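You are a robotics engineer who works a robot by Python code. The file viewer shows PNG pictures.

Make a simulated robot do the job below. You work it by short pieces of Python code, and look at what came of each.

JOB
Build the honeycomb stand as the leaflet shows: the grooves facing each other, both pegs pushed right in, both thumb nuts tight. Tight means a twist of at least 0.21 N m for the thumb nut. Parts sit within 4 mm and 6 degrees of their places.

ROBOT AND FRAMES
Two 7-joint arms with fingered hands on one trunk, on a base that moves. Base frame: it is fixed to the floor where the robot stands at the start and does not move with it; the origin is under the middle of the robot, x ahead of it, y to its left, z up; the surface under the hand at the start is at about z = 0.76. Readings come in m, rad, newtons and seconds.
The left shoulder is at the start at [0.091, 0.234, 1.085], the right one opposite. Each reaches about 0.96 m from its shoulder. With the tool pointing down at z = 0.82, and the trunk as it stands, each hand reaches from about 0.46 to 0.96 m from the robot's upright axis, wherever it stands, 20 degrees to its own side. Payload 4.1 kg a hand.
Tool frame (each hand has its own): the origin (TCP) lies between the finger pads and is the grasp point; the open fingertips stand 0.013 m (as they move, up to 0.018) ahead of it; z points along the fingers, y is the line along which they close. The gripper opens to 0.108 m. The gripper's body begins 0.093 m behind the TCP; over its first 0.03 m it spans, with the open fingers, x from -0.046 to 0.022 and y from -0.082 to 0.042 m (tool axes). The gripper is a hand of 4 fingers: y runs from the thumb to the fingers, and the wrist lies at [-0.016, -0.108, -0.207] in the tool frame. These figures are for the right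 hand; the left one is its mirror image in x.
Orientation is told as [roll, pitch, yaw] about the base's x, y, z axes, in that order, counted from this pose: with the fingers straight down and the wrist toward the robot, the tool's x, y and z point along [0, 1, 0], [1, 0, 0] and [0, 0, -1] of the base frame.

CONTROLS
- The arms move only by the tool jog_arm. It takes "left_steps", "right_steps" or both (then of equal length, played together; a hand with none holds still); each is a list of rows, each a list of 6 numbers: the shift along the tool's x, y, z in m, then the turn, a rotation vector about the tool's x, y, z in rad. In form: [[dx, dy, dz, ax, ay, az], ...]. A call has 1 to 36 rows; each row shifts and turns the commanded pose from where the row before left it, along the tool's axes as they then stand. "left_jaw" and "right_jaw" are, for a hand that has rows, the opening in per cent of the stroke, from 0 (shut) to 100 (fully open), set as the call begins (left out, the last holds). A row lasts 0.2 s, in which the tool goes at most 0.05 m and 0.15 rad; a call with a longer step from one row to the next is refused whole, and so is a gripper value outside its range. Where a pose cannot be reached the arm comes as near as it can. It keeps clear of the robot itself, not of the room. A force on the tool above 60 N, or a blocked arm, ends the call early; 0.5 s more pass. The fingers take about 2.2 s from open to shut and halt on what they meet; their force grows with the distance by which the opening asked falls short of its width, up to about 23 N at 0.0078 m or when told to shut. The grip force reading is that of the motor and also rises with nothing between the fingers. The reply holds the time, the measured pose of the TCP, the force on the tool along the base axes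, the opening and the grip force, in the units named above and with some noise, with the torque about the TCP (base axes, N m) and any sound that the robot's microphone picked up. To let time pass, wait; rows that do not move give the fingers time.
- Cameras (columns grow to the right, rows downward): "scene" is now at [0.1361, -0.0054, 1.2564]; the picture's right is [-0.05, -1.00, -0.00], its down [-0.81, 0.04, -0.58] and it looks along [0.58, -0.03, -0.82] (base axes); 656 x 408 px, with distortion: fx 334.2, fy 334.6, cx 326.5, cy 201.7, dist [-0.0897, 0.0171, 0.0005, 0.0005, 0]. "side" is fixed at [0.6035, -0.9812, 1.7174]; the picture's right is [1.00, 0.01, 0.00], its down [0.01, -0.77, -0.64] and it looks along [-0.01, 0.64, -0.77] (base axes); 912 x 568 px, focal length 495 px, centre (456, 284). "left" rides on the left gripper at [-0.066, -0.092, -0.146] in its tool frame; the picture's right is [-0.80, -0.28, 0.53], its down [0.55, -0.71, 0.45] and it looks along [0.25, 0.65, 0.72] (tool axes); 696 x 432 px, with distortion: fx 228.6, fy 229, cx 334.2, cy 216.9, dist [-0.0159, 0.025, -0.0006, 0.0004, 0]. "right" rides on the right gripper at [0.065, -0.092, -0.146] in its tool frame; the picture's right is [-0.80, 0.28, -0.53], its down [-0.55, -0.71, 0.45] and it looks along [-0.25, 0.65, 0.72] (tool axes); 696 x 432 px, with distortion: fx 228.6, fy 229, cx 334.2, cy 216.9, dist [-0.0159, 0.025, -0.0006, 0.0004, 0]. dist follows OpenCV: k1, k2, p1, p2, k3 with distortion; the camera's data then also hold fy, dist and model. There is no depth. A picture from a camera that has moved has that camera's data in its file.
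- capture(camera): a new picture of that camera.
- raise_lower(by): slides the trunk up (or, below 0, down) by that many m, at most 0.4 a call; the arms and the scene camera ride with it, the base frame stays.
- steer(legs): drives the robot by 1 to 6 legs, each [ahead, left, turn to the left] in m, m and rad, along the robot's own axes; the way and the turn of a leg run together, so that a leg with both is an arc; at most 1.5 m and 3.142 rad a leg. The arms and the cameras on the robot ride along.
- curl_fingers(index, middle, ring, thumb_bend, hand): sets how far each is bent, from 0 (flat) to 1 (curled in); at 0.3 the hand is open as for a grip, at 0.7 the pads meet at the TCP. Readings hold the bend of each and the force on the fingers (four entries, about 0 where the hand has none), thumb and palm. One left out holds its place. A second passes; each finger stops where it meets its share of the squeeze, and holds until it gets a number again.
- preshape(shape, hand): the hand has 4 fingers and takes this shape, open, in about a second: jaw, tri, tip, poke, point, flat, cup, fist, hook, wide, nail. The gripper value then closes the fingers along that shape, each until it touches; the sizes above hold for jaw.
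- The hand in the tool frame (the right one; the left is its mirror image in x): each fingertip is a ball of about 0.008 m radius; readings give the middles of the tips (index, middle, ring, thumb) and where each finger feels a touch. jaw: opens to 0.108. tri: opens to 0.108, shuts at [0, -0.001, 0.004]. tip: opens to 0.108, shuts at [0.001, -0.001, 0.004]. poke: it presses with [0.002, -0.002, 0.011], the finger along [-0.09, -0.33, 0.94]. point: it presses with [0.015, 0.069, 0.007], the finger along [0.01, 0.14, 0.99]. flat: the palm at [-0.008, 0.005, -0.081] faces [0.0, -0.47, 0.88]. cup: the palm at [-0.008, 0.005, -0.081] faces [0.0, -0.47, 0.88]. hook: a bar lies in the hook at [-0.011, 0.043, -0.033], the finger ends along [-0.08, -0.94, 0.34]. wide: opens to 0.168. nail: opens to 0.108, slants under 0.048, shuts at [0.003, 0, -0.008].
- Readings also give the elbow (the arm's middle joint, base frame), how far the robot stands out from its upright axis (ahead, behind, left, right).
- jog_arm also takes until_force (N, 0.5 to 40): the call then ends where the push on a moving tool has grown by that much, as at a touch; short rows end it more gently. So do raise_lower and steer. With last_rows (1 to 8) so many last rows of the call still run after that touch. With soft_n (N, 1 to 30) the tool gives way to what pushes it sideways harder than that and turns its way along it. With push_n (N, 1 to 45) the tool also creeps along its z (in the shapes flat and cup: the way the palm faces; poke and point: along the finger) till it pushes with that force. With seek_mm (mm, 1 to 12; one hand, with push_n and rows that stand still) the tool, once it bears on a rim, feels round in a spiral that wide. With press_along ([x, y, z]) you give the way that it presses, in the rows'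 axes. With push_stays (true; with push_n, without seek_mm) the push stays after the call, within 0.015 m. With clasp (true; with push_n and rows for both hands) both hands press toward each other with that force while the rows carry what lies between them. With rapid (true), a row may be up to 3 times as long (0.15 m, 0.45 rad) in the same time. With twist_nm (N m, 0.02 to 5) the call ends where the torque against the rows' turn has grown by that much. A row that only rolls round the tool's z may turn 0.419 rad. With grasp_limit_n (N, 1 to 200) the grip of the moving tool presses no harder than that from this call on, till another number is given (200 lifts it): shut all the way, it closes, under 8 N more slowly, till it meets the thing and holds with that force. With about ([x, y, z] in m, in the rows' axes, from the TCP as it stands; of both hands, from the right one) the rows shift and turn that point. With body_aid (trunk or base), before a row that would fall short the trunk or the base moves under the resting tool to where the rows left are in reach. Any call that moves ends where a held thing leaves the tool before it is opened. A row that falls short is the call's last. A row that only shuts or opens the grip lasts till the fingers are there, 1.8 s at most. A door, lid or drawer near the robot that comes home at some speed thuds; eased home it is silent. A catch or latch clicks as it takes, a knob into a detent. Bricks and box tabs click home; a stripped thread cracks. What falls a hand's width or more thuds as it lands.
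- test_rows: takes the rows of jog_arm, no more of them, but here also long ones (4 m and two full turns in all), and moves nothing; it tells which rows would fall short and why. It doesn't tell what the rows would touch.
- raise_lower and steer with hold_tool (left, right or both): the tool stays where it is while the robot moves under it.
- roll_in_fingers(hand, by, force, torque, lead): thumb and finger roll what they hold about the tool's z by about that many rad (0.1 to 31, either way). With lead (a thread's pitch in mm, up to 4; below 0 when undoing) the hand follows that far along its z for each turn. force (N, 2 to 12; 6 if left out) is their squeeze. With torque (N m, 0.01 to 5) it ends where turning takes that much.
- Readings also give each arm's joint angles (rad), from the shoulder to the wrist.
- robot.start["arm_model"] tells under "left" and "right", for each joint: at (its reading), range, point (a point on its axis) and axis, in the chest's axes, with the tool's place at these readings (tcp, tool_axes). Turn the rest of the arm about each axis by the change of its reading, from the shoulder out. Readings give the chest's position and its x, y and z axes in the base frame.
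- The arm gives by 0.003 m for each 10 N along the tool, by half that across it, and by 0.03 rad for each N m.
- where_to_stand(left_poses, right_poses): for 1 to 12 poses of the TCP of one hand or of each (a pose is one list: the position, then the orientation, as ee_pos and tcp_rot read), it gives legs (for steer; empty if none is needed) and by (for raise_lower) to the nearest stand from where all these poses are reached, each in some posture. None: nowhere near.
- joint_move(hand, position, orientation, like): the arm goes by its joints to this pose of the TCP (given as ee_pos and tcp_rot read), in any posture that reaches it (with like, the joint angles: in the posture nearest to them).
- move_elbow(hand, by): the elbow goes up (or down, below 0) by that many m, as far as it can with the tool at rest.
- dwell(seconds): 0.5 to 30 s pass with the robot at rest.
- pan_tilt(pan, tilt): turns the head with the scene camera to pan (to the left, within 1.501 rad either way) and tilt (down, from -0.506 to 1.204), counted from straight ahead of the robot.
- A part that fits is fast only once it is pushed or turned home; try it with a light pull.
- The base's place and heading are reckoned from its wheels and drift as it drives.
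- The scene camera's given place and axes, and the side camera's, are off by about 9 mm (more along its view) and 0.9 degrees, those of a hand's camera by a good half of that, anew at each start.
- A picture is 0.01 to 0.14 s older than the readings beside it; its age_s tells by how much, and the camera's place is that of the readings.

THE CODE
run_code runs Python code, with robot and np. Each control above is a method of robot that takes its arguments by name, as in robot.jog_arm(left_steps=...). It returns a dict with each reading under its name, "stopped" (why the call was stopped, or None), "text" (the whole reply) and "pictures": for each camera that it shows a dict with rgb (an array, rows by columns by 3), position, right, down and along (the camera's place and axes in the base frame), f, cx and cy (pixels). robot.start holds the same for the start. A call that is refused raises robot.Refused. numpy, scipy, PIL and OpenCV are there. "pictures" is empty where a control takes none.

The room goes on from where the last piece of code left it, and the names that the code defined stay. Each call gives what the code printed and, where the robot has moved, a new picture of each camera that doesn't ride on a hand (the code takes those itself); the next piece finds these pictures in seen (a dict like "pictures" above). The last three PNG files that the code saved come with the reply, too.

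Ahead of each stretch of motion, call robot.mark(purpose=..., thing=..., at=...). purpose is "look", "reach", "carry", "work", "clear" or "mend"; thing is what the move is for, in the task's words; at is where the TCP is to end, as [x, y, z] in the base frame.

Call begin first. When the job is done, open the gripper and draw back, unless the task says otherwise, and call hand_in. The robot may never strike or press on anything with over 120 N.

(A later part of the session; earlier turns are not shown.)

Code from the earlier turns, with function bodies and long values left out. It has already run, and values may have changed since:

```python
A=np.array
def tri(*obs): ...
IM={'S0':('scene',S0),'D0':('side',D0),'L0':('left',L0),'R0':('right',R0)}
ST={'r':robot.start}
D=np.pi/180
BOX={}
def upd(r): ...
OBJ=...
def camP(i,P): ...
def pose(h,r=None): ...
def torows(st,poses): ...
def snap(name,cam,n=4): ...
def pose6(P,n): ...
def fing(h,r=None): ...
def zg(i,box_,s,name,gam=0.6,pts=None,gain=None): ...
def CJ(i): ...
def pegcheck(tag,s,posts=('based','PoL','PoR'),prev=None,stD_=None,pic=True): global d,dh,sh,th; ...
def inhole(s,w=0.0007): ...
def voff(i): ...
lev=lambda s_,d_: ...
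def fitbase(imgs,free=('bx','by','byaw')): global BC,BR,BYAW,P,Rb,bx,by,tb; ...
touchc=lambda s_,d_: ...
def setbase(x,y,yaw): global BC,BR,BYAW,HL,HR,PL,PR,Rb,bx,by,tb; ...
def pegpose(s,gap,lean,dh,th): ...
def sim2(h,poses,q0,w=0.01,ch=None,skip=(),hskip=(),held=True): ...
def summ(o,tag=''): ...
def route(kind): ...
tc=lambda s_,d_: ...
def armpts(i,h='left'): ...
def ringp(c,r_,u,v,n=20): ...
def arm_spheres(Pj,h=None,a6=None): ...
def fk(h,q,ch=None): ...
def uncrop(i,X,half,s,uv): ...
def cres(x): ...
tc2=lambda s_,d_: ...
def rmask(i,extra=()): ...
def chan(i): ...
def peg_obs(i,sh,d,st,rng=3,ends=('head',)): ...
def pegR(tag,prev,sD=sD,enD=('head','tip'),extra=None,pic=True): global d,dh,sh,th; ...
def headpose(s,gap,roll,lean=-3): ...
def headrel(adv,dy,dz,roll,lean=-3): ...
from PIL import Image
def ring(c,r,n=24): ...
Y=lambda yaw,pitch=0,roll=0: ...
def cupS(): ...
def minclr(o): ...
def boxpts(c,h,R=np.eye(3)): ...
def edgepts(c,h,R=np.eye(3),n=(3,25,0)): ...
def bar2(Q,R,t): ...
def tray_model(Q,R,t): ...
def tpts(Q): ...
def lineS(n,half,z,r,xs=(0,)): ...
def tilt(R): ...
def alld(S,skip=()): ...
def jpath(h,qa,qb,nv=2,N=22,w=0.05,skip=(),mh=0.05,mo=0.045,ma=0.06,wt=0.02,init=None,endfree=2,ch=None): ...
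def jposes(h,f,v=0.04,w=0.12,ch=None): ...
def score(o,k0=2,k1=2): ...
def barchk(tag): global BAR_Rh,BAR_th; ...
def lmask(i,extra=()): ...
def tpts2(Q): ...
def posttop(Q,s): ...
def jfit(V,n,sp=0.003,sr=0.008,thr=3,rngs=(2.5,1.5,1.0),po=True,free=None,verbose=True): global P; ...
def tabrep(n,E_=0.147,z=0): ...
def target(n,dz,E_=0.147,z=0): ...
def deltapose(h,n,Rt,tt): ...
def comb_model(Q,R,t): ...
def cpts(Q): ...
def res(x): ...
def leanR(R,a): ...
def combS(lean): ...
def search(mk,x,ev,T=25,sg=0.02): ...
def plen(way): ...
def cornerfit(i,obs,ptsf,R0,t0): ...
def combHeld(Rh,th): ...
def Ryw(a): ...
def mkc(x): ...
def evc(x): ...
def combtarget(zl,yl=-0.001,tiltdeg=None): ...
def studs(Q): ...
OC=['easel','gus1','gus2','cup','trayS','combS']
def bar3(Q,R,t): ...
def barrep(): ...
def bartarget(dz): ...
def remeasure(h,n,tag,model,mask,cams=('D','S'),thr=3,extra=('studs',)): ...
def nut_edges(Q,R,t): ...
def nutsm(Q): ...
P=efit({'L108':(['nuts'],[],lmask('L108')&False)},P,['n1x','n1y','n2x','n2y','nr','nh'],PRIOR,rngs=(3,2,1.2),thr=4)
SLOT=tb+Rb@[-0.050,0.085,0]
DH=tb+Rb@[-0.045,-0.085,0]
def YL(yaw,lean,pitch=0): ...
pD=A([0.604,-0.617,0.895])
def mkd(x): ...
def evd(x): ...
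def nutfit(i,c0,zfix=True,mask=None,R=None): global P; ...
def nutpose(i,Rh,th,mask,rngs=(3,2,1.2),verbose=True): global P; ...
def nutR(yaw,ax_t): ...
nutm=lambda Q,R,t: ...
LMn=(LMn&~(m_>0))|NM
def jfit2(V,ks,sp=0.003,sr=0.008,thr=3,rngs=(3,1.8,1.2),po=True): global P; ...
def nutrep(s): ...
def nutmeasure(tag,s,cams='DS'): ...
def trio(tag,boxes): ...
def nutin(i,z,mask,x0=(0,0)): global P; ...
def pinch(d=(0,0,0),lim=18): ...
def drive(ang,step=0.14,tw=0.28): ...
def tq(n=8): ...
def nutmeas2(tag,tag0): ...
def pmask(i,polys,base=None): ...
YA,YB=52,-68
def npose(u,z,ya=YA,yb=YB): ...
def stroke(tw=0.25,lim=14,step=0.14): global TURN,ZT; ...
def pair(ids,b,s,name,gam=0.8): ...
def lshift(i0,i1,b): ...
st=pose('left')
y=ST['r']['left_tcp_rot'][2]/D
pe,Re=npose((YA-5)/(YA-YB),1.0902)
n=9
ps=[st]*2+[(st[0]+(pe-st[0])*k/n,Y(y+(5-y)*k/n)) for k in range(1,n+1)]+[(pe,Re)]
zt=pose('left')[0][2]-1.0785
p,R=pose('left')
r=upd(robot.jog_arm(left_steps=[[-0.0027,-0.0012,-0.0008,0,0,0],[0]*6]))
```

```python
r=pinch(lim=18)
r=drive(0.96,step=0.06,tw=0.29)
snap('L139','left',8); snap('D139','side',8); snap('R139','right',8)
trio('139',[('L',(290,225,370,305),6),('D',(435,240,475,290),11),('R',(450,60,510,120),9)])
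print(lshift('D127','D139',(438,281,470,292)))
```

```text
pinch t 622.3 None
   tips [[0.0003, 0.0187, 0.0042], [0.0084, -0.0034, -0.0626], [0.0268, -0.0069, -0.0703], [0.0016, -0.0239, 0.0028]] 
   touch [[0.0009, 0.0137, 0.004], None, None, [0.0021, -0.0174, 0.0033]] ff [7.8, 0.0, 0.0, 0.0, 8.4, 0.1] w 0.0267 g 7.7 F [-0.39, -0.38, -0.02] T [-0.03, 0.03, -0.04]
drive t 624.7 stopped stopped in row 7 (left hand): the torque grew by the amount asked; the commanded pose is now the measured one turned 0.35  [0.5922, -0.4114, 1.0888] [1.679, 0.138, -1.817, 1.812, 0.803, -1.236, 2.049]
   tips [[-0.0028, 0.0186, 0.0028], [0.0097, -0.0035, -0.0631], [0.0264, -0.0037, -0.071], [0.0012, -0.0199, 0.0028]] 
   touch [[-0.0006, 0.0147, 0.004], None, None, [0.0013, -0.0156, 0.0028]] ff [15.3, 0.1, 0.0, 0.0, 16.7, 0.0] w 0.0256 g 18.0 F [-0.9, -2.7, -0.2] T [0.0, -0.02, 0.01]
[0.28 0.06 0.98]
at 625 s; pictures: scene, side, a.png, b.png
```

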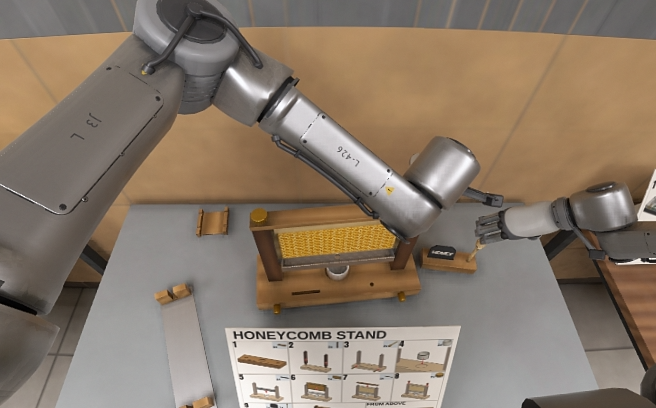

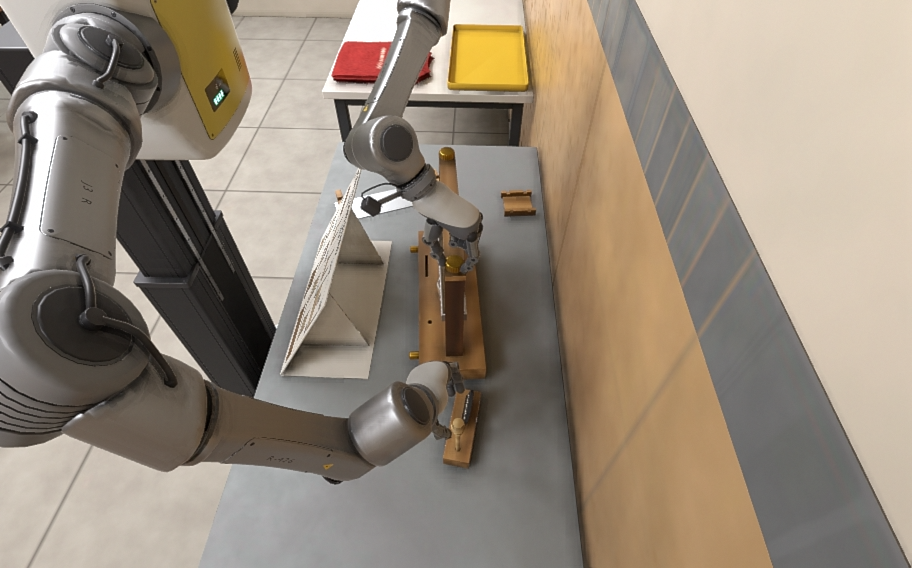

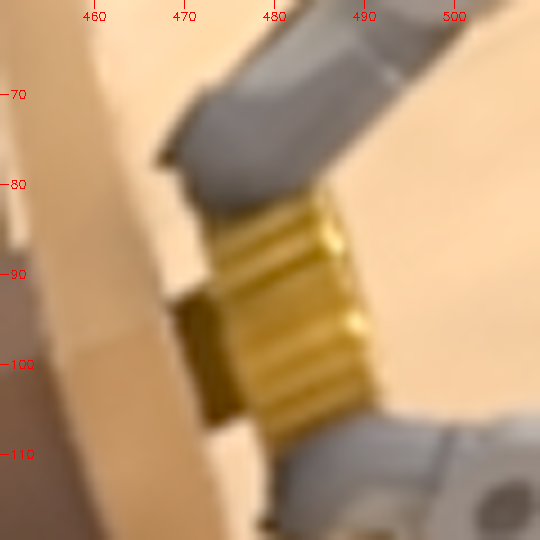

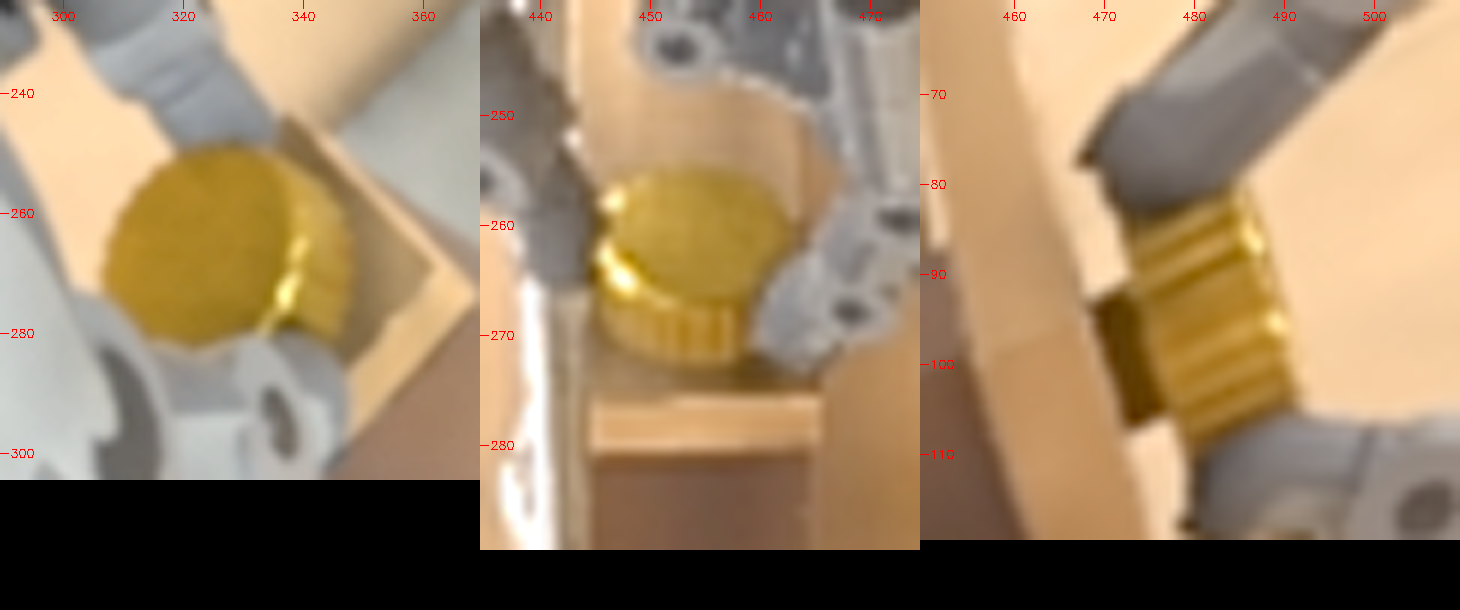

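```python
for k in range(4):
    rows=[[0,0,0,0,0,0.03]]*(4 if k==0 else 2)
    r=upd(robot.jog_arm(left_steps=rows)); print(r['time'],r['stopped'],r.get('sound',''),r['left_tcp_rot'],'T',r['left_ft_torque'],'F',r['left_force'],r['left_grasp_force'])
    if r['left_ft_torque'][2]>=0.31 or r['stopped'] or r.get('sound'): break
fing('left')
snap('L140','left',8); snap('D140','side',8); snap('R140','right',8)
trio('140',[('L',(290,225,370,305),6),('D',(435,240,475,290),11),('R',(450,60,510,120),9)])
```

```text
626.0 None  [0.004, 0.002, -0.384] T [-0.05, -0.05, 0.13] F [-1.7, -6.2, 0.2] 17.5
626.8 None  [0.005, 0.001, -0.442] T [-0.03, -0.02, 0.14] F [-3.2, -5.0, 0.6] 17.7
627.4 None  [0.004, 0.002, -0.499] T [-0.03, -0.02, 0.21] F [-3.5, -5.1, -0.6] 17.6
628.1 None  [0.0, 0.001, -0.56] T [-0.03, -0.03, 0.27] F [-3.6, -6.9, 0.3] 18.4
   tips [[-0.0028, 0.0186, 0.0028], [0.0097, -0.0035, -0.0631], [0.0264, -0.0037, -0.071], [0.0008, -0.0186, 0.0022]] 
   touch [[-0.0005, 0.014, 0.0043], None, None, [0.003, -0.0143, 0.0023]] ff [16.2, 0.0, 0.0, 0.0, 19.4, 0.0] w 0.025 g 18.4 F [-3.6, -6.9, 0.3] T [-0.03, -0.03, 0.27]
at 628 s; pictures: scene, side, a.png, b.png
```

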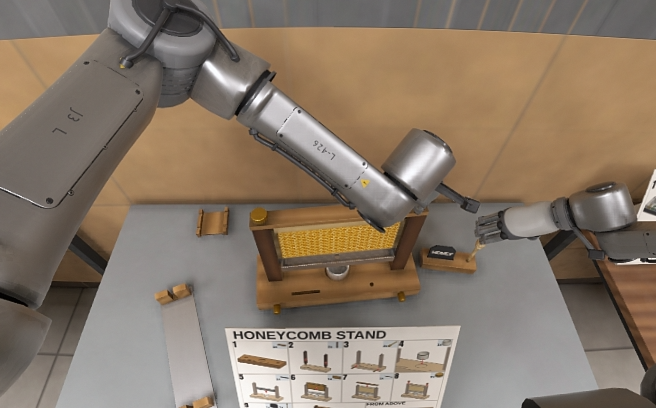

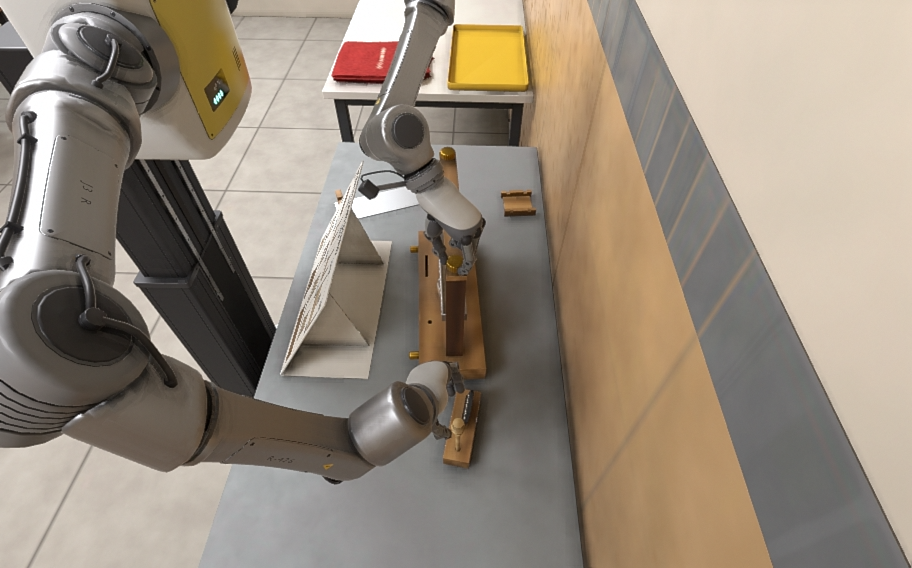

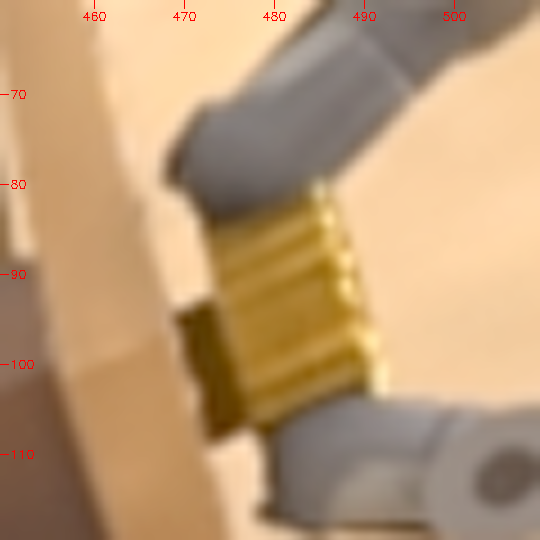

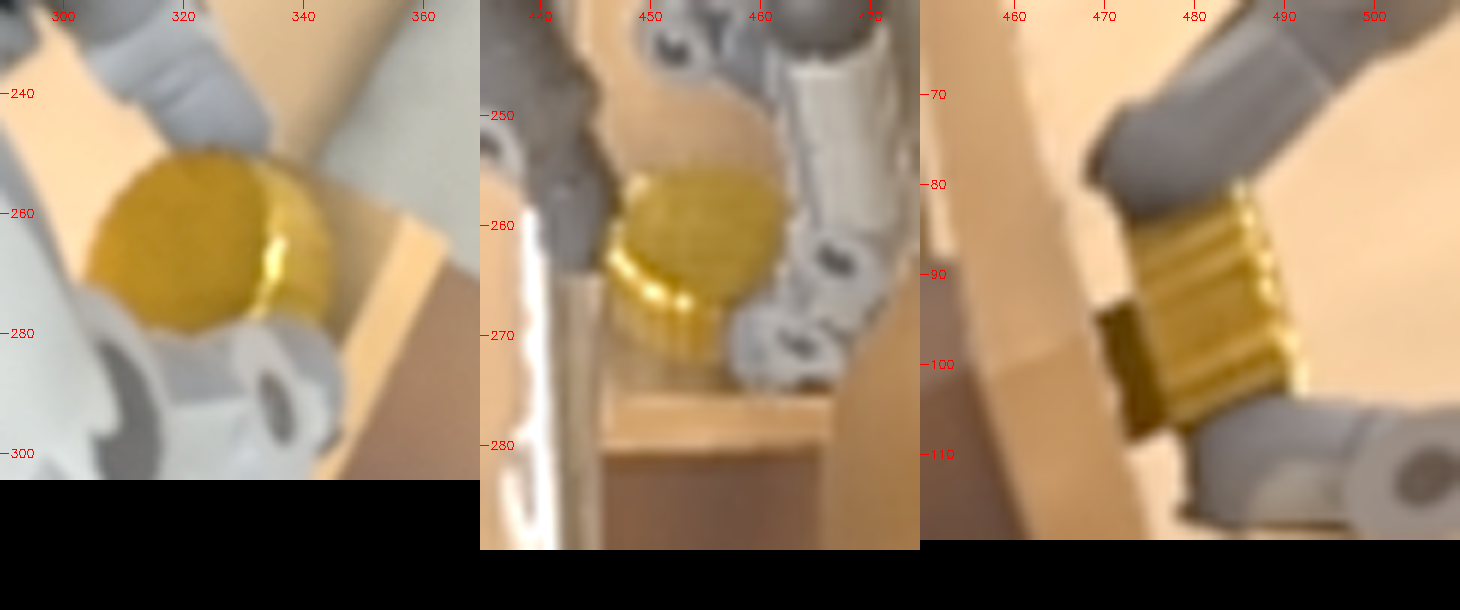

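```python
st=pose('left'); y=ST['r']['left_tcp_rot'][2]/D; print(st[0],y)
Re=Y(5); pe=A([0.5933,-0.4107,1.0895])+Re@A([0.0017,0,0]); n=4
ps=[st]*2+[(st[0]+(pe-st[0])*k/n,Y(y+(5-y)*k/n)) for k in range(1,n+1)] if abs(5-y)*D/n<0.148 else None
if ps is None:
    n=5; ps=[st]*2+[(st[0]+(pe-st[0])*k/n,Y(y+(5-y)*k/n)) for k in range(1,n+1)]
r=upd(robot.jog_arm(left_steps=torows(st,ps),left_jaw=39)); print(r['stopped'],r['time'],r['left_ee_pos'],pe); fing('left')
snap('L141','left',8); snap('D141','side',8); snap('R141','right',8)
trio('141',[('L',(290,225,370,305),6),('D',(435,240,475,290),11),('R',(450,60,510,120),9)])
nutin('L141',pose('left')[0][2]-1.0785,LMn&False)
print(lshift('D127','D141',(438,281,470,292)))
pair(['R137','R141'],(462,70,498,115),18,'a.png')
```

```text
[ 0.5913 -0.4122  1.0899] -32.0856365273261
None 632.4 [0.5955, -0.4074, 1.089] [ 0.5932 -0.409   1.0895]
   tips [[-0.0006, 0.0291, 0.0044], [0.0091, -0.004, -0.0507], [0.0268, -0.0071, -0.0605], [0.0021, -0.0292, 0.0031]] 
   touch None ff [0.0, 0.0, 0.0, 0.0, 0.0, 0.0] w 0.0424 g 0.0 F [0.1, 0.1, -0.5] T [0.03, -0.01, -0.02]
L141 disc base in tool [-1.8 -1.5 10.5] world [ 0.5932 -0.4105  1.0794]
L141 disc base in tool [ 2.   1.  19.7] world [ 0.5954 -0.4065  1.0701]
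[-0.04 -0.22  0.98]
at 632 s; pictures: scene, side, b.png, a.png
```

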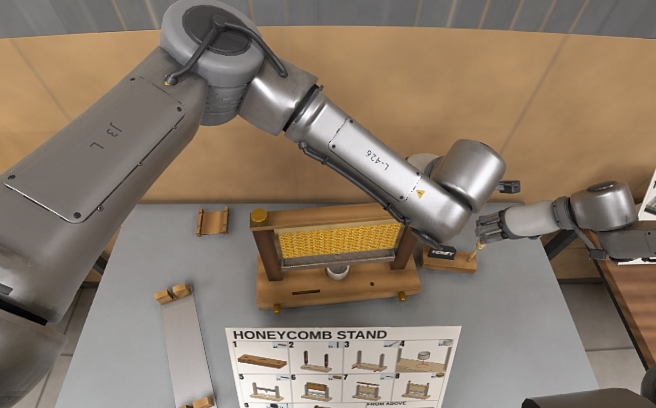

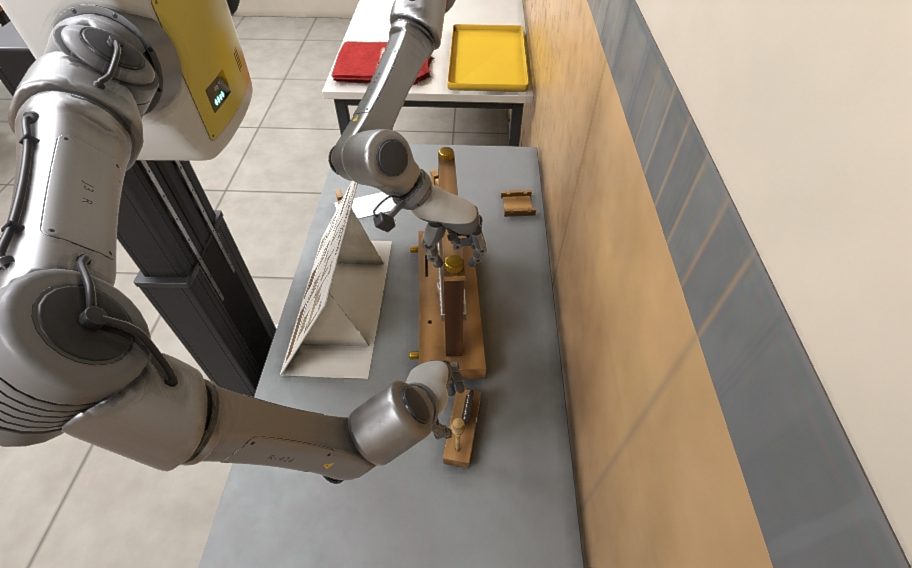

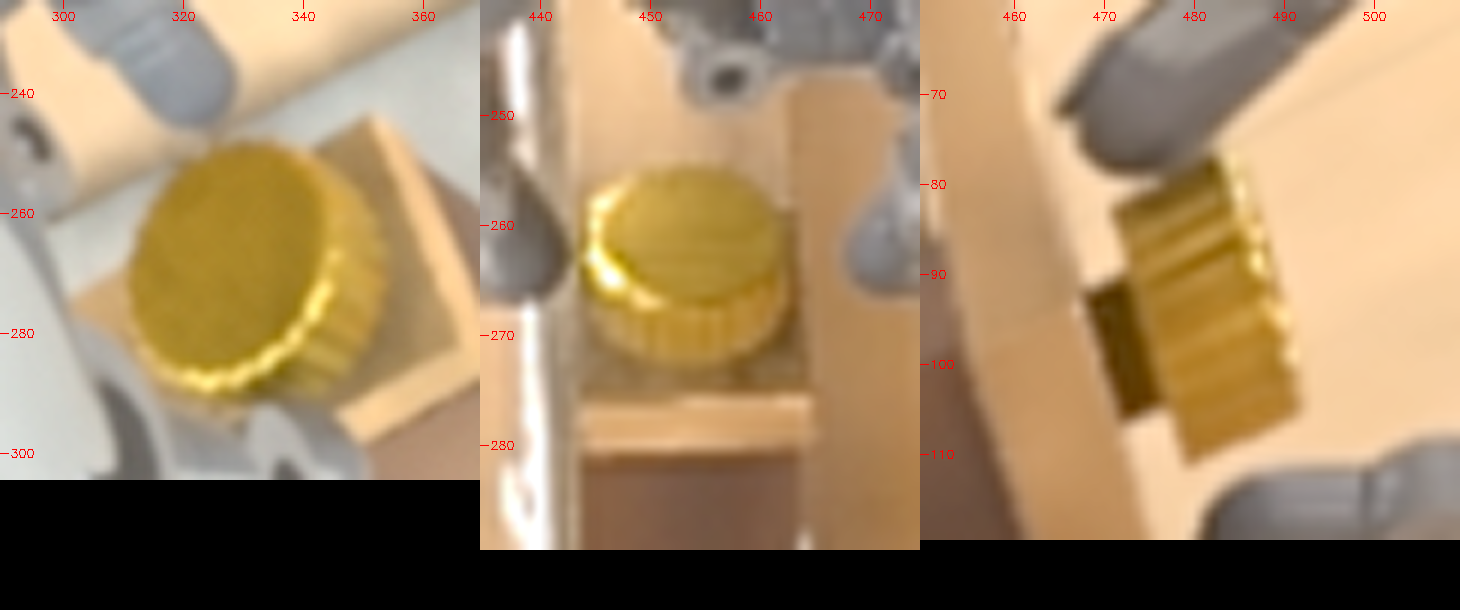

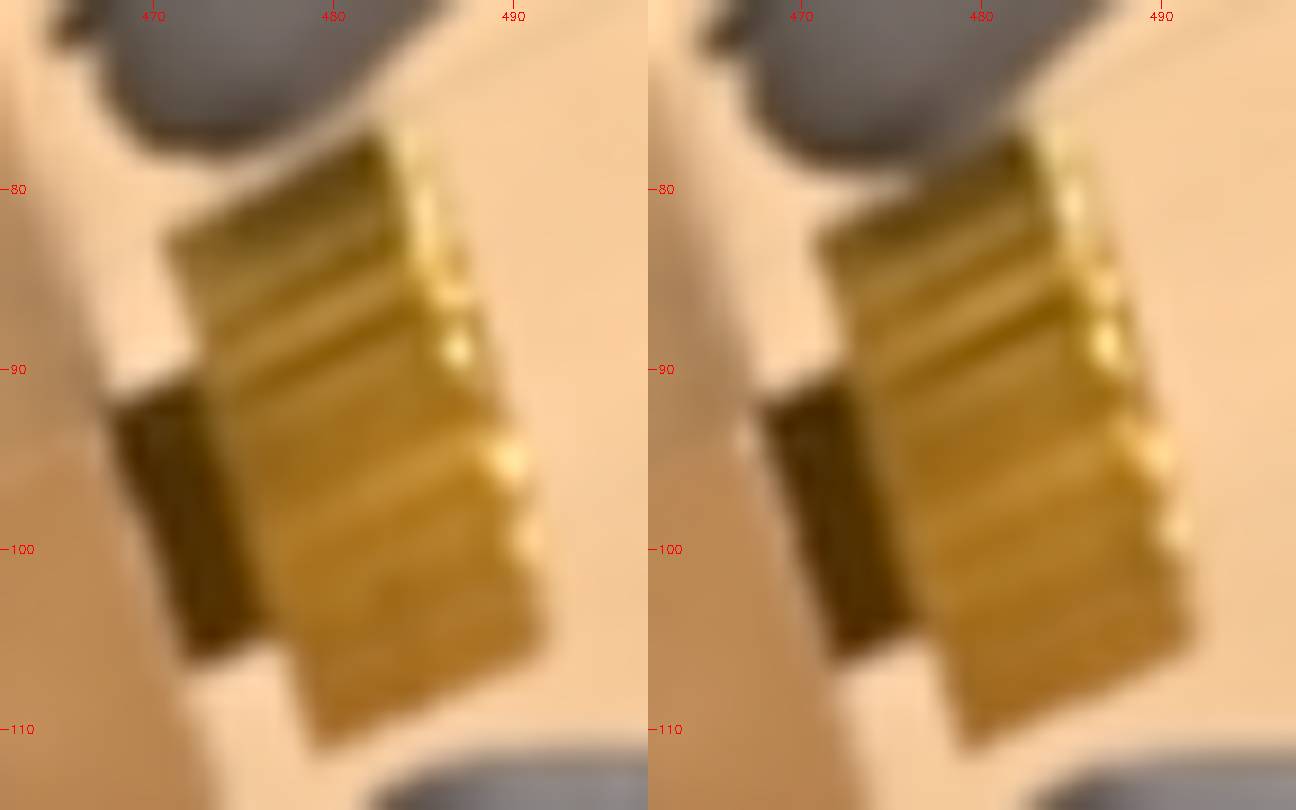

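```python
r=upd(robot.jog_arm(left_steps=[[0]*6]*7,left_jaw=0,grasp_limit_n=18)); fing('left')
for k in range(6):
    rows=[[0,0,0,0,0,0.035]]*(3 if k==0 else 2 if r['left_ft_torque'][2]<0.24 else 1)
    r=upd(robot.jog_arm(left_steps=rows)); print(r['time'],r['stopped'],r.get('sound',''),r['left_tcp_rot'],'T',r['left_ft_torque'],'F',r['left_force'],r['left_grasp_force'],r['left_touch'][0],r['left_touch'][3])
    if r['left_ft_torque'][2]>=0.33 or r['stopped'] or r.get('sound') or np.linalg.norm(r['left_force'])>8: break
snap('L142','left',8); snap('D142','side',8); snap('R142','right',8)
trio('142',[('L',(290,225,370,305),6),('D',(435,240,475,290),11),('R',(450,60,510,120),9)])
```

```text
tips [[-0.0043, 0.0168, 0.0054], [0.0081, -0.0031, -0.0636], [0.0283, -0.0036, -0.0715], [0.0008, -0.0241, 0.0021]] 
   touch [[-0.0016, 0.0116, 0.0053], None, None, [0.0, -0.0193, 0.0032]] ff [15.8, 0.0, 0.0, 0.0, 16.2, 0.1] w 0.0234 g 18.3 F [0.32, 1.02, 0.01] T [0.0, -0.04, 0.0]
636.4 None  [0.001, 0.0, -0.019] T [0.03, 0.01, 0.19] F [-0.9, -0.2, 1.2] 18.5 [-0.0034, 0.0116, 0.0054] [-0.0003, -0.0178, 0.0032]
637.3 None  [0.005, 0.001, -0.086] T [-0.03, -0.03, 0.19] F [-1.8, 0.3, -0.2] 17.7 [-0.0027, 0.0124, 0.0045] [0.0013, -0.0174, 0.0025]
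638.2 None  [0.007, -0.001, -0.152] T [0.01, -0.04, 0.27] F [0.4, -0.4, 1.0] 17.7 [-0.0027, 0.0114, 0.0045] [0.0018, -0.0176, 0.0023]
638.9 None  [0.009, 0.001, -0.193] T [0.0, -0.04, 0.13] F [-0.9, -4.4, 0.2] 18.2 [-0.0019, 0.0132, 0.0042] [0.0012, -0.0179, 0.0033]
639.9 None  [0.003, 0.0, -0.265] T [-0.01, -0.04, 0.2] F [-0.9, -2.9, 0.2] 17.9 [-0.0002, 0.0132, 0.0043] [0.0022, -0.0163, 0.0033]
640.8 None  [0.003, 0.001, -0.329] T [-0.03, -0.09, 0.36] F [-1.4, -1.2, 0.2] 17.8 [-0.0006, 0.0137, 0.0049] [0.0021, -0.0167, 0.002]
at 641 s; pictures: scene, side, a.png, b.png
```

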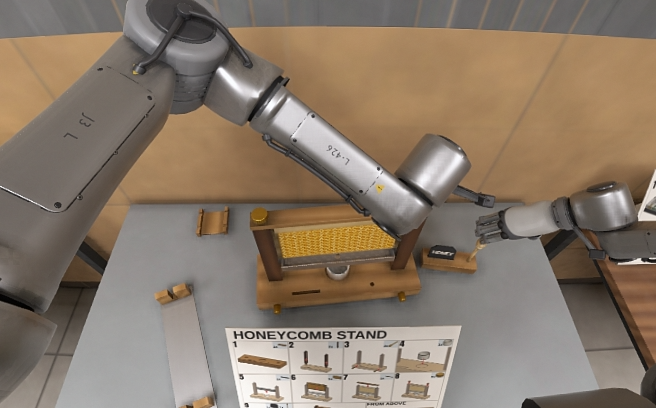

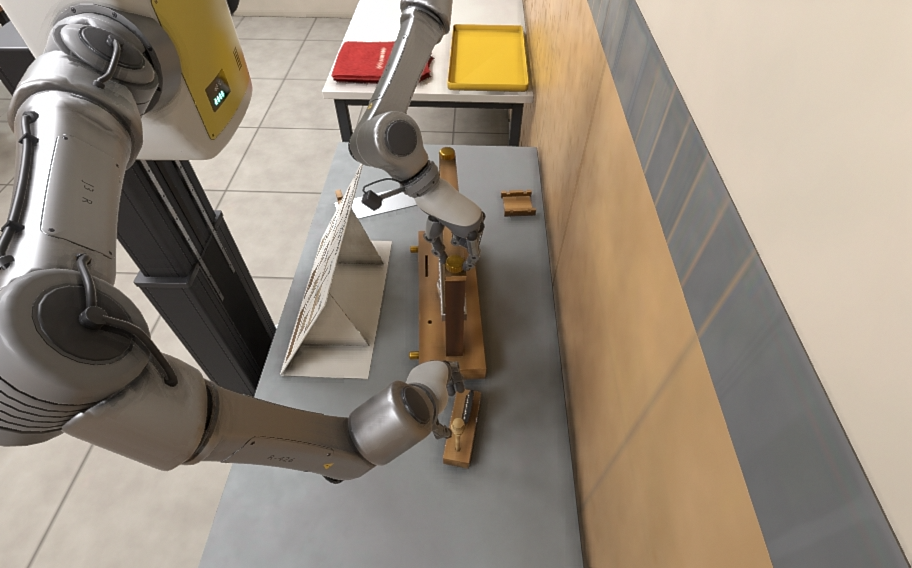

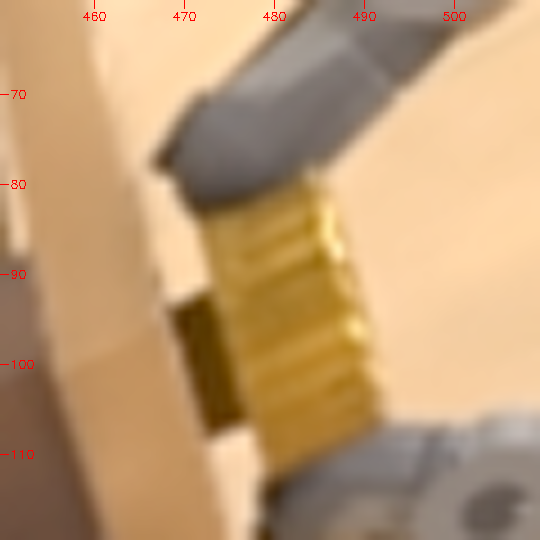

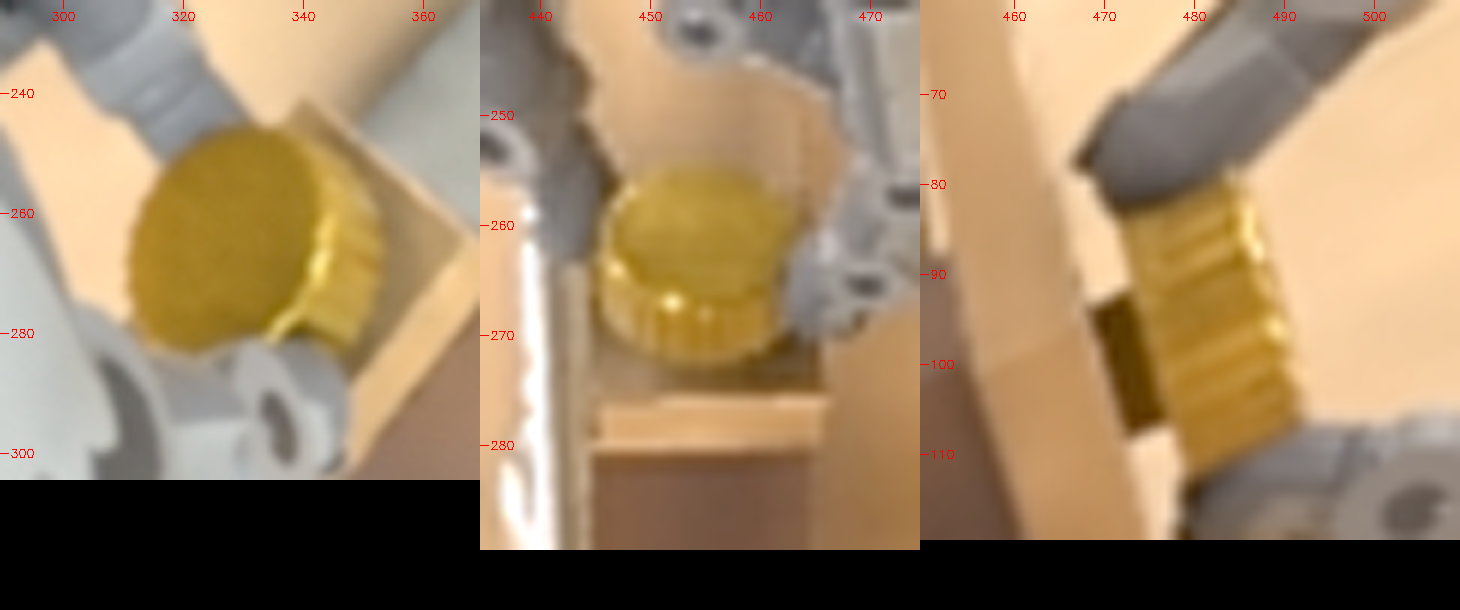

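```python
zg('R142',(0,0,696,432),2,'a1.png',gam=0.8)
zg('D142',(425,375,495,475),9,'a2.png',gam=0.7)
snap('S142','scene',8); zg('S142',(405,205,515,290),10,'a3.png',gam=0.7)
print(pD,DH,SLOT); print(BOX['holder'],BOX['sign0'],BOX['dipper0'])
print([k for k in OBJ]); print({k:round(v,4) for k,v in P.items() if k.startswith(('sign','dip','hold','sg','ho'))})
```

```text
[ 0.604 -0.617  0.895] [ 0.5362 -0.3381  0.811 ] [ 0.5198 -0.1688  0.811 ]
(array([ 0.612, -0.566,  0.774]), array([0.025, 0.075, 0.014]), array([[ 0.9846,  0.1746,  0.    ],
       [-0.1746,  0.9846, -0.    ],
       [-0.    ,  0.    ,  1.    ]])) (array([ 0.622, -0.535,  0.81 ]), array([0.004, 0.036, 0.027]), array([[ 0.9846,  0.1746,  0.    ],
       [-0.1746,  0.9846, -0.    ],
       [-0.    ,  0.    ,  1.    ]])) (array([ 0.604, -0.617,  0.85 ]), array([0.013, 0.013, 0.062]), array([[1., 0., 0.],
       [0., 1., 0.],
       [0., 0., 1.]]))
['base', 'bar', 'postL0', 'postR0', 'tR4', 'tR5', 'pr', 'pr2', 'tmp', 'h14', 'h15', 'held', 'pL', 'postLs', 'h19', 'h20', 'h21', 'pR', 'pegN', 'pegF', 'peg', 'based', 'PoL', 'PoR', 'tray', 'comb', 'studs', 'bar2', 'nuts', 'nut', 'nutT']
{}
at 641 s; pictures: a1.png, a2.png, a3.png
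```

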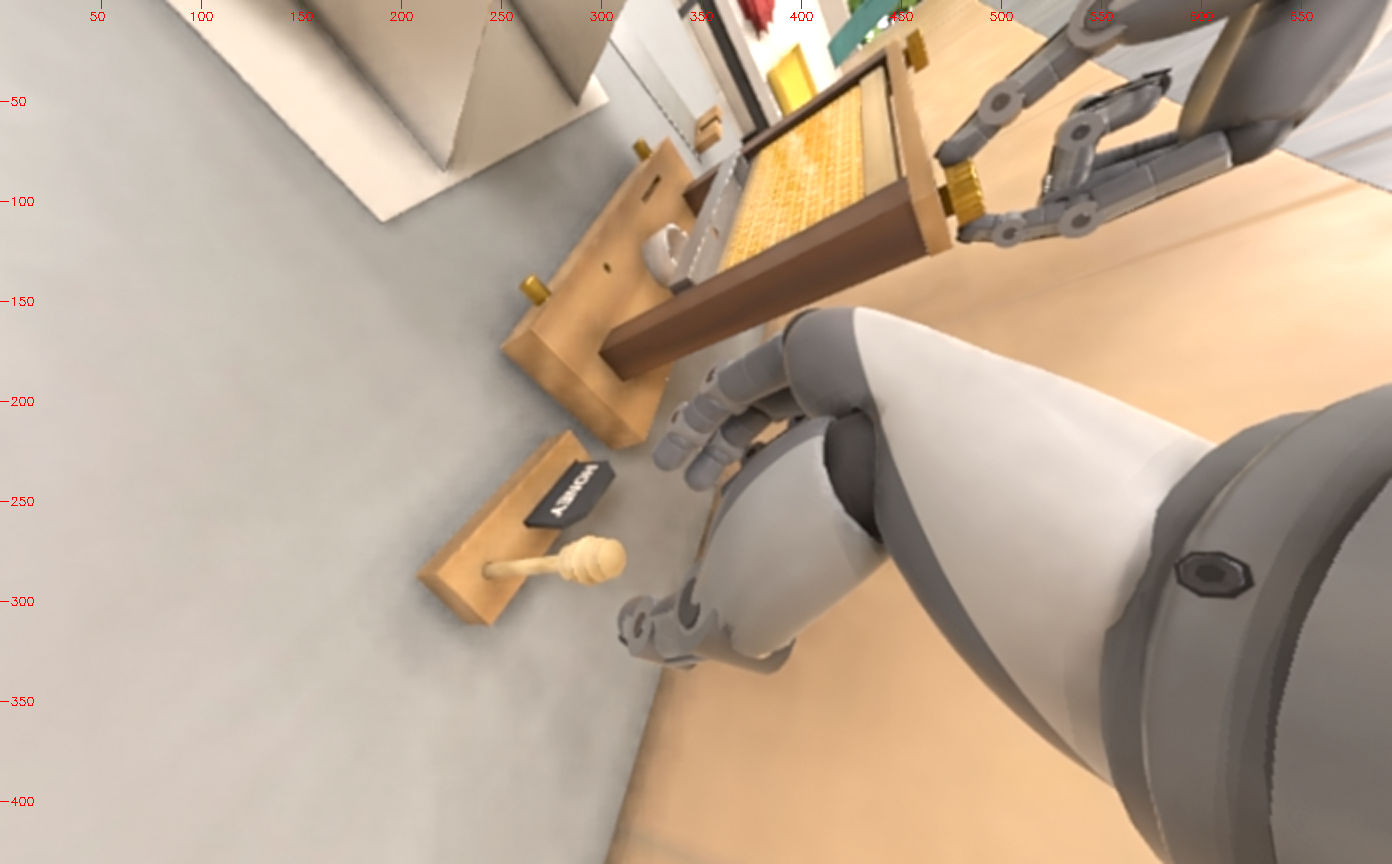

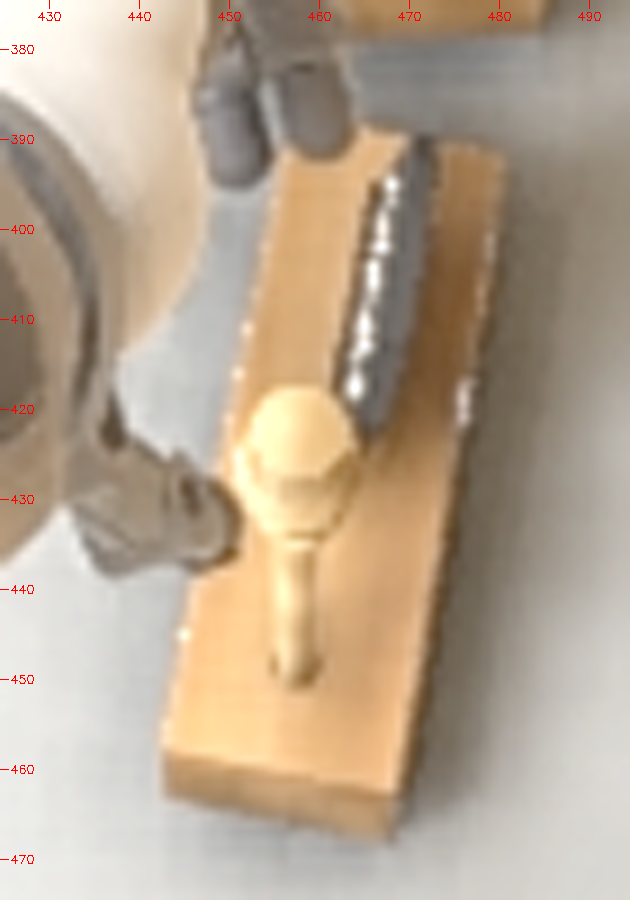

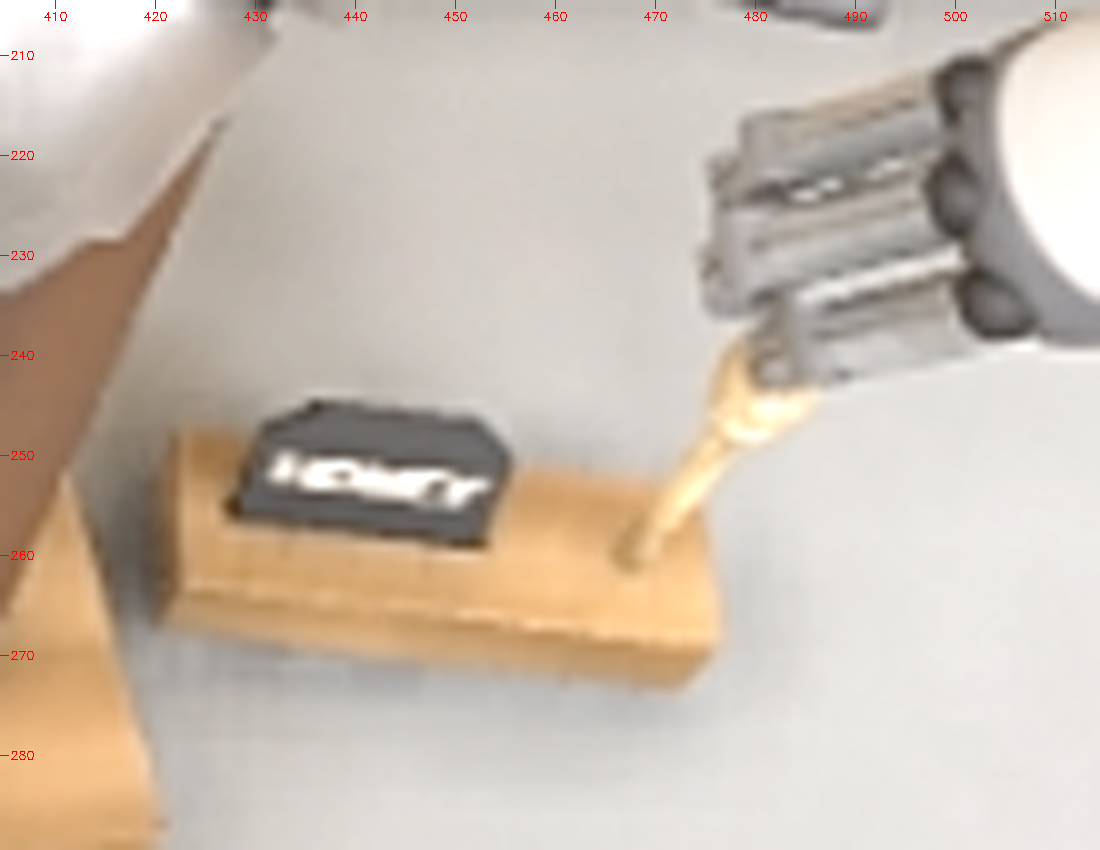

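```python
snap('R143','right',16); snap('D143','side',16); snap('S143','scene',16)
zg('R143',(200,205,330,320),9,'a1.png',gam=0.9)
```

```text
at 641 s; pictures: a1.png
```

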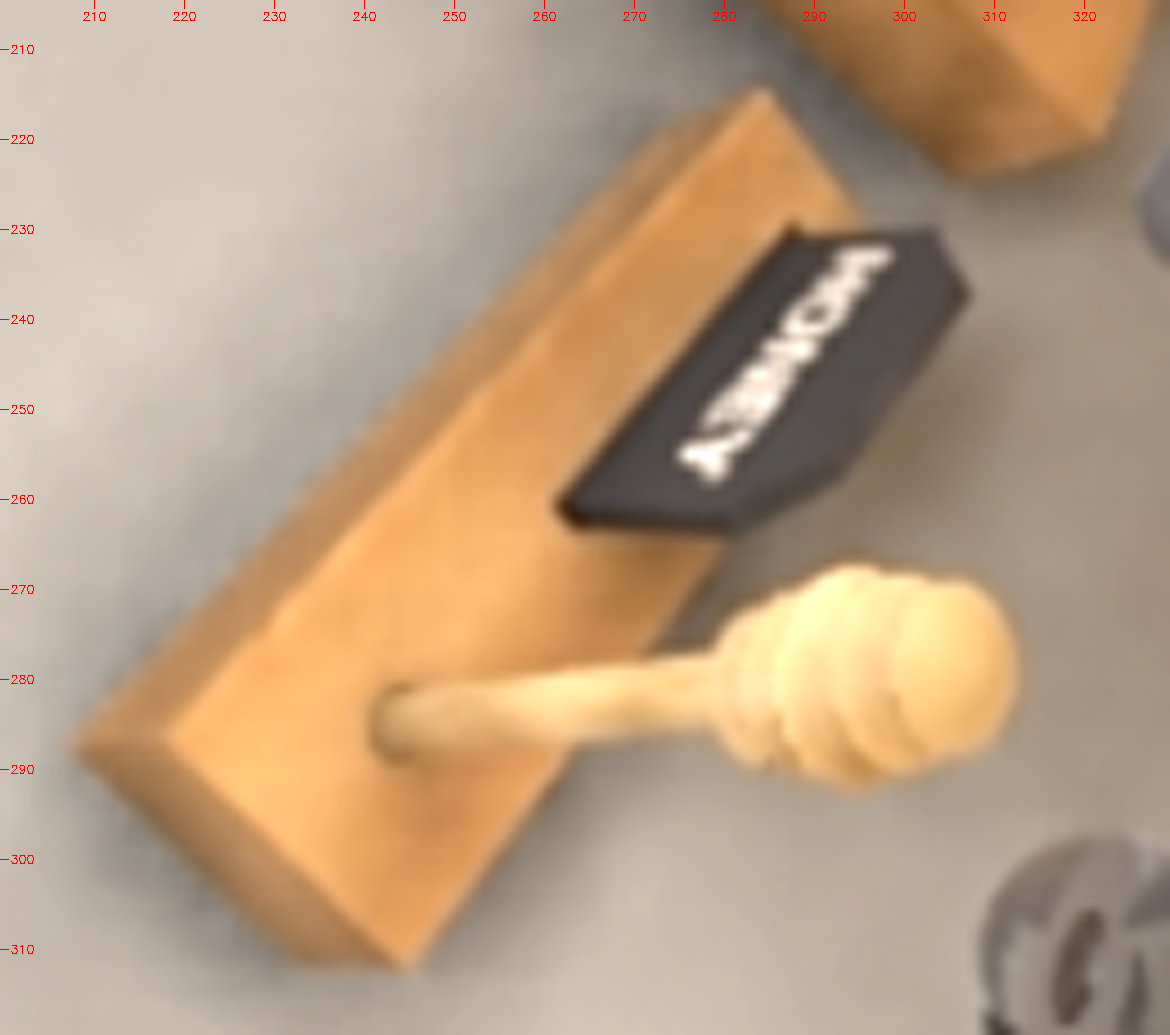

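```python
for c in 'DSR':
    for k in range(6): P[f'j{c}143_{k}']=0.
OB2=['based','PoL']
V={'D143':(OB2,OC),'S143':(OB2,OC),'R143':(OB2,OC,rmask('R143'))}
jfit2(V,[],po=False,sp=0.002,sr=0.005)
cR,cD,cS=[camP(c+'143',P) for c in 'RDS']
print('hole',tri((cR,(244.8,285)),(cD,(457.3,448.3)),(cS,(467.7,259.7))))
print('top',tri((cR,(305.5,278.8)),(cD,(458,422.3))))
print('holder corners top',tri((cR,(218,286.5)),(cD,(442.5,458.3)),(cS,(476.7,269.3))),tri((cR,(244.7,312.3)),(cD,(469,463)),(cS,(474,253))),tri((cR,(284.2,214.3)),(cS,(423,263.5))))
print('sign front bottom L',tri((cR,(287.3,230.5)),(cS,(428,256.3))),'R',tri((cR,(262,261)),(cS,(453,259.3))))
print('sign shoulder L',tri((cR,(303.3,230.5)),(cS,(430.3,247))),'R',tri((cR,(281,263.5)),(cS,(455.5,250.5))))
print('sign top L',tri((cR,(307.3,237)),(cS,(436,244.5))),'R',tri((cR,(293,257.3)),(cS,(451.5,246.3))))
```

```text
{'D143': (150, 0.16), 'S143': (332, 0.16), 'R143': (337, 0.16)}

{'D143': [-5.4, -0.2, -1.2, 0.1, 4.4, -7.2], 'S143': [-4.1, 1.0, -0.1, 1.8, 3.9, -2.5], 'R143': [-1.7, -1.6, -0.4, -0.7, 4.7, -4.7]}
hole (array([ 0.6022, -0.62  ,  0.792 ]), [array([-0.3,  0.2]), array([-0. , -0.2]), array([-0., -0.])])
top (array([ 0.6021, -0.6191,  0.9057]), [array([ 0.1, -0.1]), array([0. , 0.1])])
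holder corners top (array([ 0.574 , -0.6386,  0.7893]), [array([-0.7,  0.4]), array([-0.2, -0.2]), array([-0.2, -0.3])]) (array([ 0.6243, -0.6463,  0.7878]), [array([-0. ,  0.4]), array([-0.2, -0.1]), array([-0.1, -0. ])]) (array([ 0.5979, -0.4908,  0.7905]), [array([-0.5, -0.3]), array([-0. , -0.3])])
sign front bottom L (array([ 0.6186, -0.5095,  0.7902]), [array([-0.1, -0.1]), array([-0. , -0.1])]) R (array([ 0.6063, -0.5787,  0.7908]), [array([-0.3, -0.2]), array([-0. , -0.2])])
sign shoulder L (array([ 0.629 , -0.5099,  0.8214]), [array([0.8, 0.5]), array([-0. ,  0.6])]) R (array([ 0.618 , -0.5788,  0.8212]), [array([-0.4, -0.2]), array([ 0. , -0.2])])
sign top L (array([ 0.6314, -0.5232,  0.8333]), [array([0., 0.]), array([-0.,  0.])]) R (array([ 0.6248, -0.5655,  0.8322]), [array([-0., -0.]), array([ 0., -0.])])
at 641 s; pictures: none, as the robot has not moved
```

```python
print([k for k in IM if len(k)<=3][:80])
import glob,os
print(sorted([(f,os.path.getsize(f)) for f in glob.glob('*.png')])[:80])
```

```text
['S0', 'D0', 'L0', 'R0', 'S1', 'R1', 'L1', 'D1', 'S2', 'R2', 'L2', 'D2', 'R3', 'S3', 'D3', 'R4', 'R5', 'D5', 'R6', 'D6', 'S6', 'R7', 'D7', 'R8', 'D8', 'R9', 'D9', 'R10', 'R11', 'R12', 'R13', 'R14', 'S14', 'D14', 'L14', 'R15', 'S15', 'D15', 'R16', 'S16', 'D16', 'L17', 'R17', 'S17', 'D17', 'L18', 'L19', 'R19', 'S19', 'D19', 'L20', 'R20', 'S20', 'D20', 'L21', 'R21', 'S21', 'D21', 'L22', 'R22', 'S22', 'D22', 'R0g', 'L2g', 'S0g', 'D1g', 'L23', 'S23', 'L24', 'L25', 'L26', 'S26', 'D26', 'R26', 'L27', 'S27', 'D27', 'L28', 'D28', 'L29']
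[('a.png', 151576), ('a1.png', 549423), ('a2.png', 324240), ('a3.png', 423897), ('b.png', 456279), ('c.png', 432526), ('leaf.png', 815417), ('left0.png', 312597), ('right0.png', 338716), ('scene0.png', 335125), ('side0.png', 617051), ('v80.png', 1124700), ('v81.png', 728240), ('v82.png', 676688)]
at 641 s; pictures: none, as the robot has not moved
```

View /tmp/leaf.png

```text
The path /tmp/leaf.png does not exist. Please provide a valid path.
```

```python
print(os.getcwd()); im=Image.open('leaf.png'); print(im.size); im.thumbnail((1500,1500)); im.save('a1.png')
```

```text
/workdir/runs/start0
(1324, 880)
at 641 s; pictures: a1.png
```

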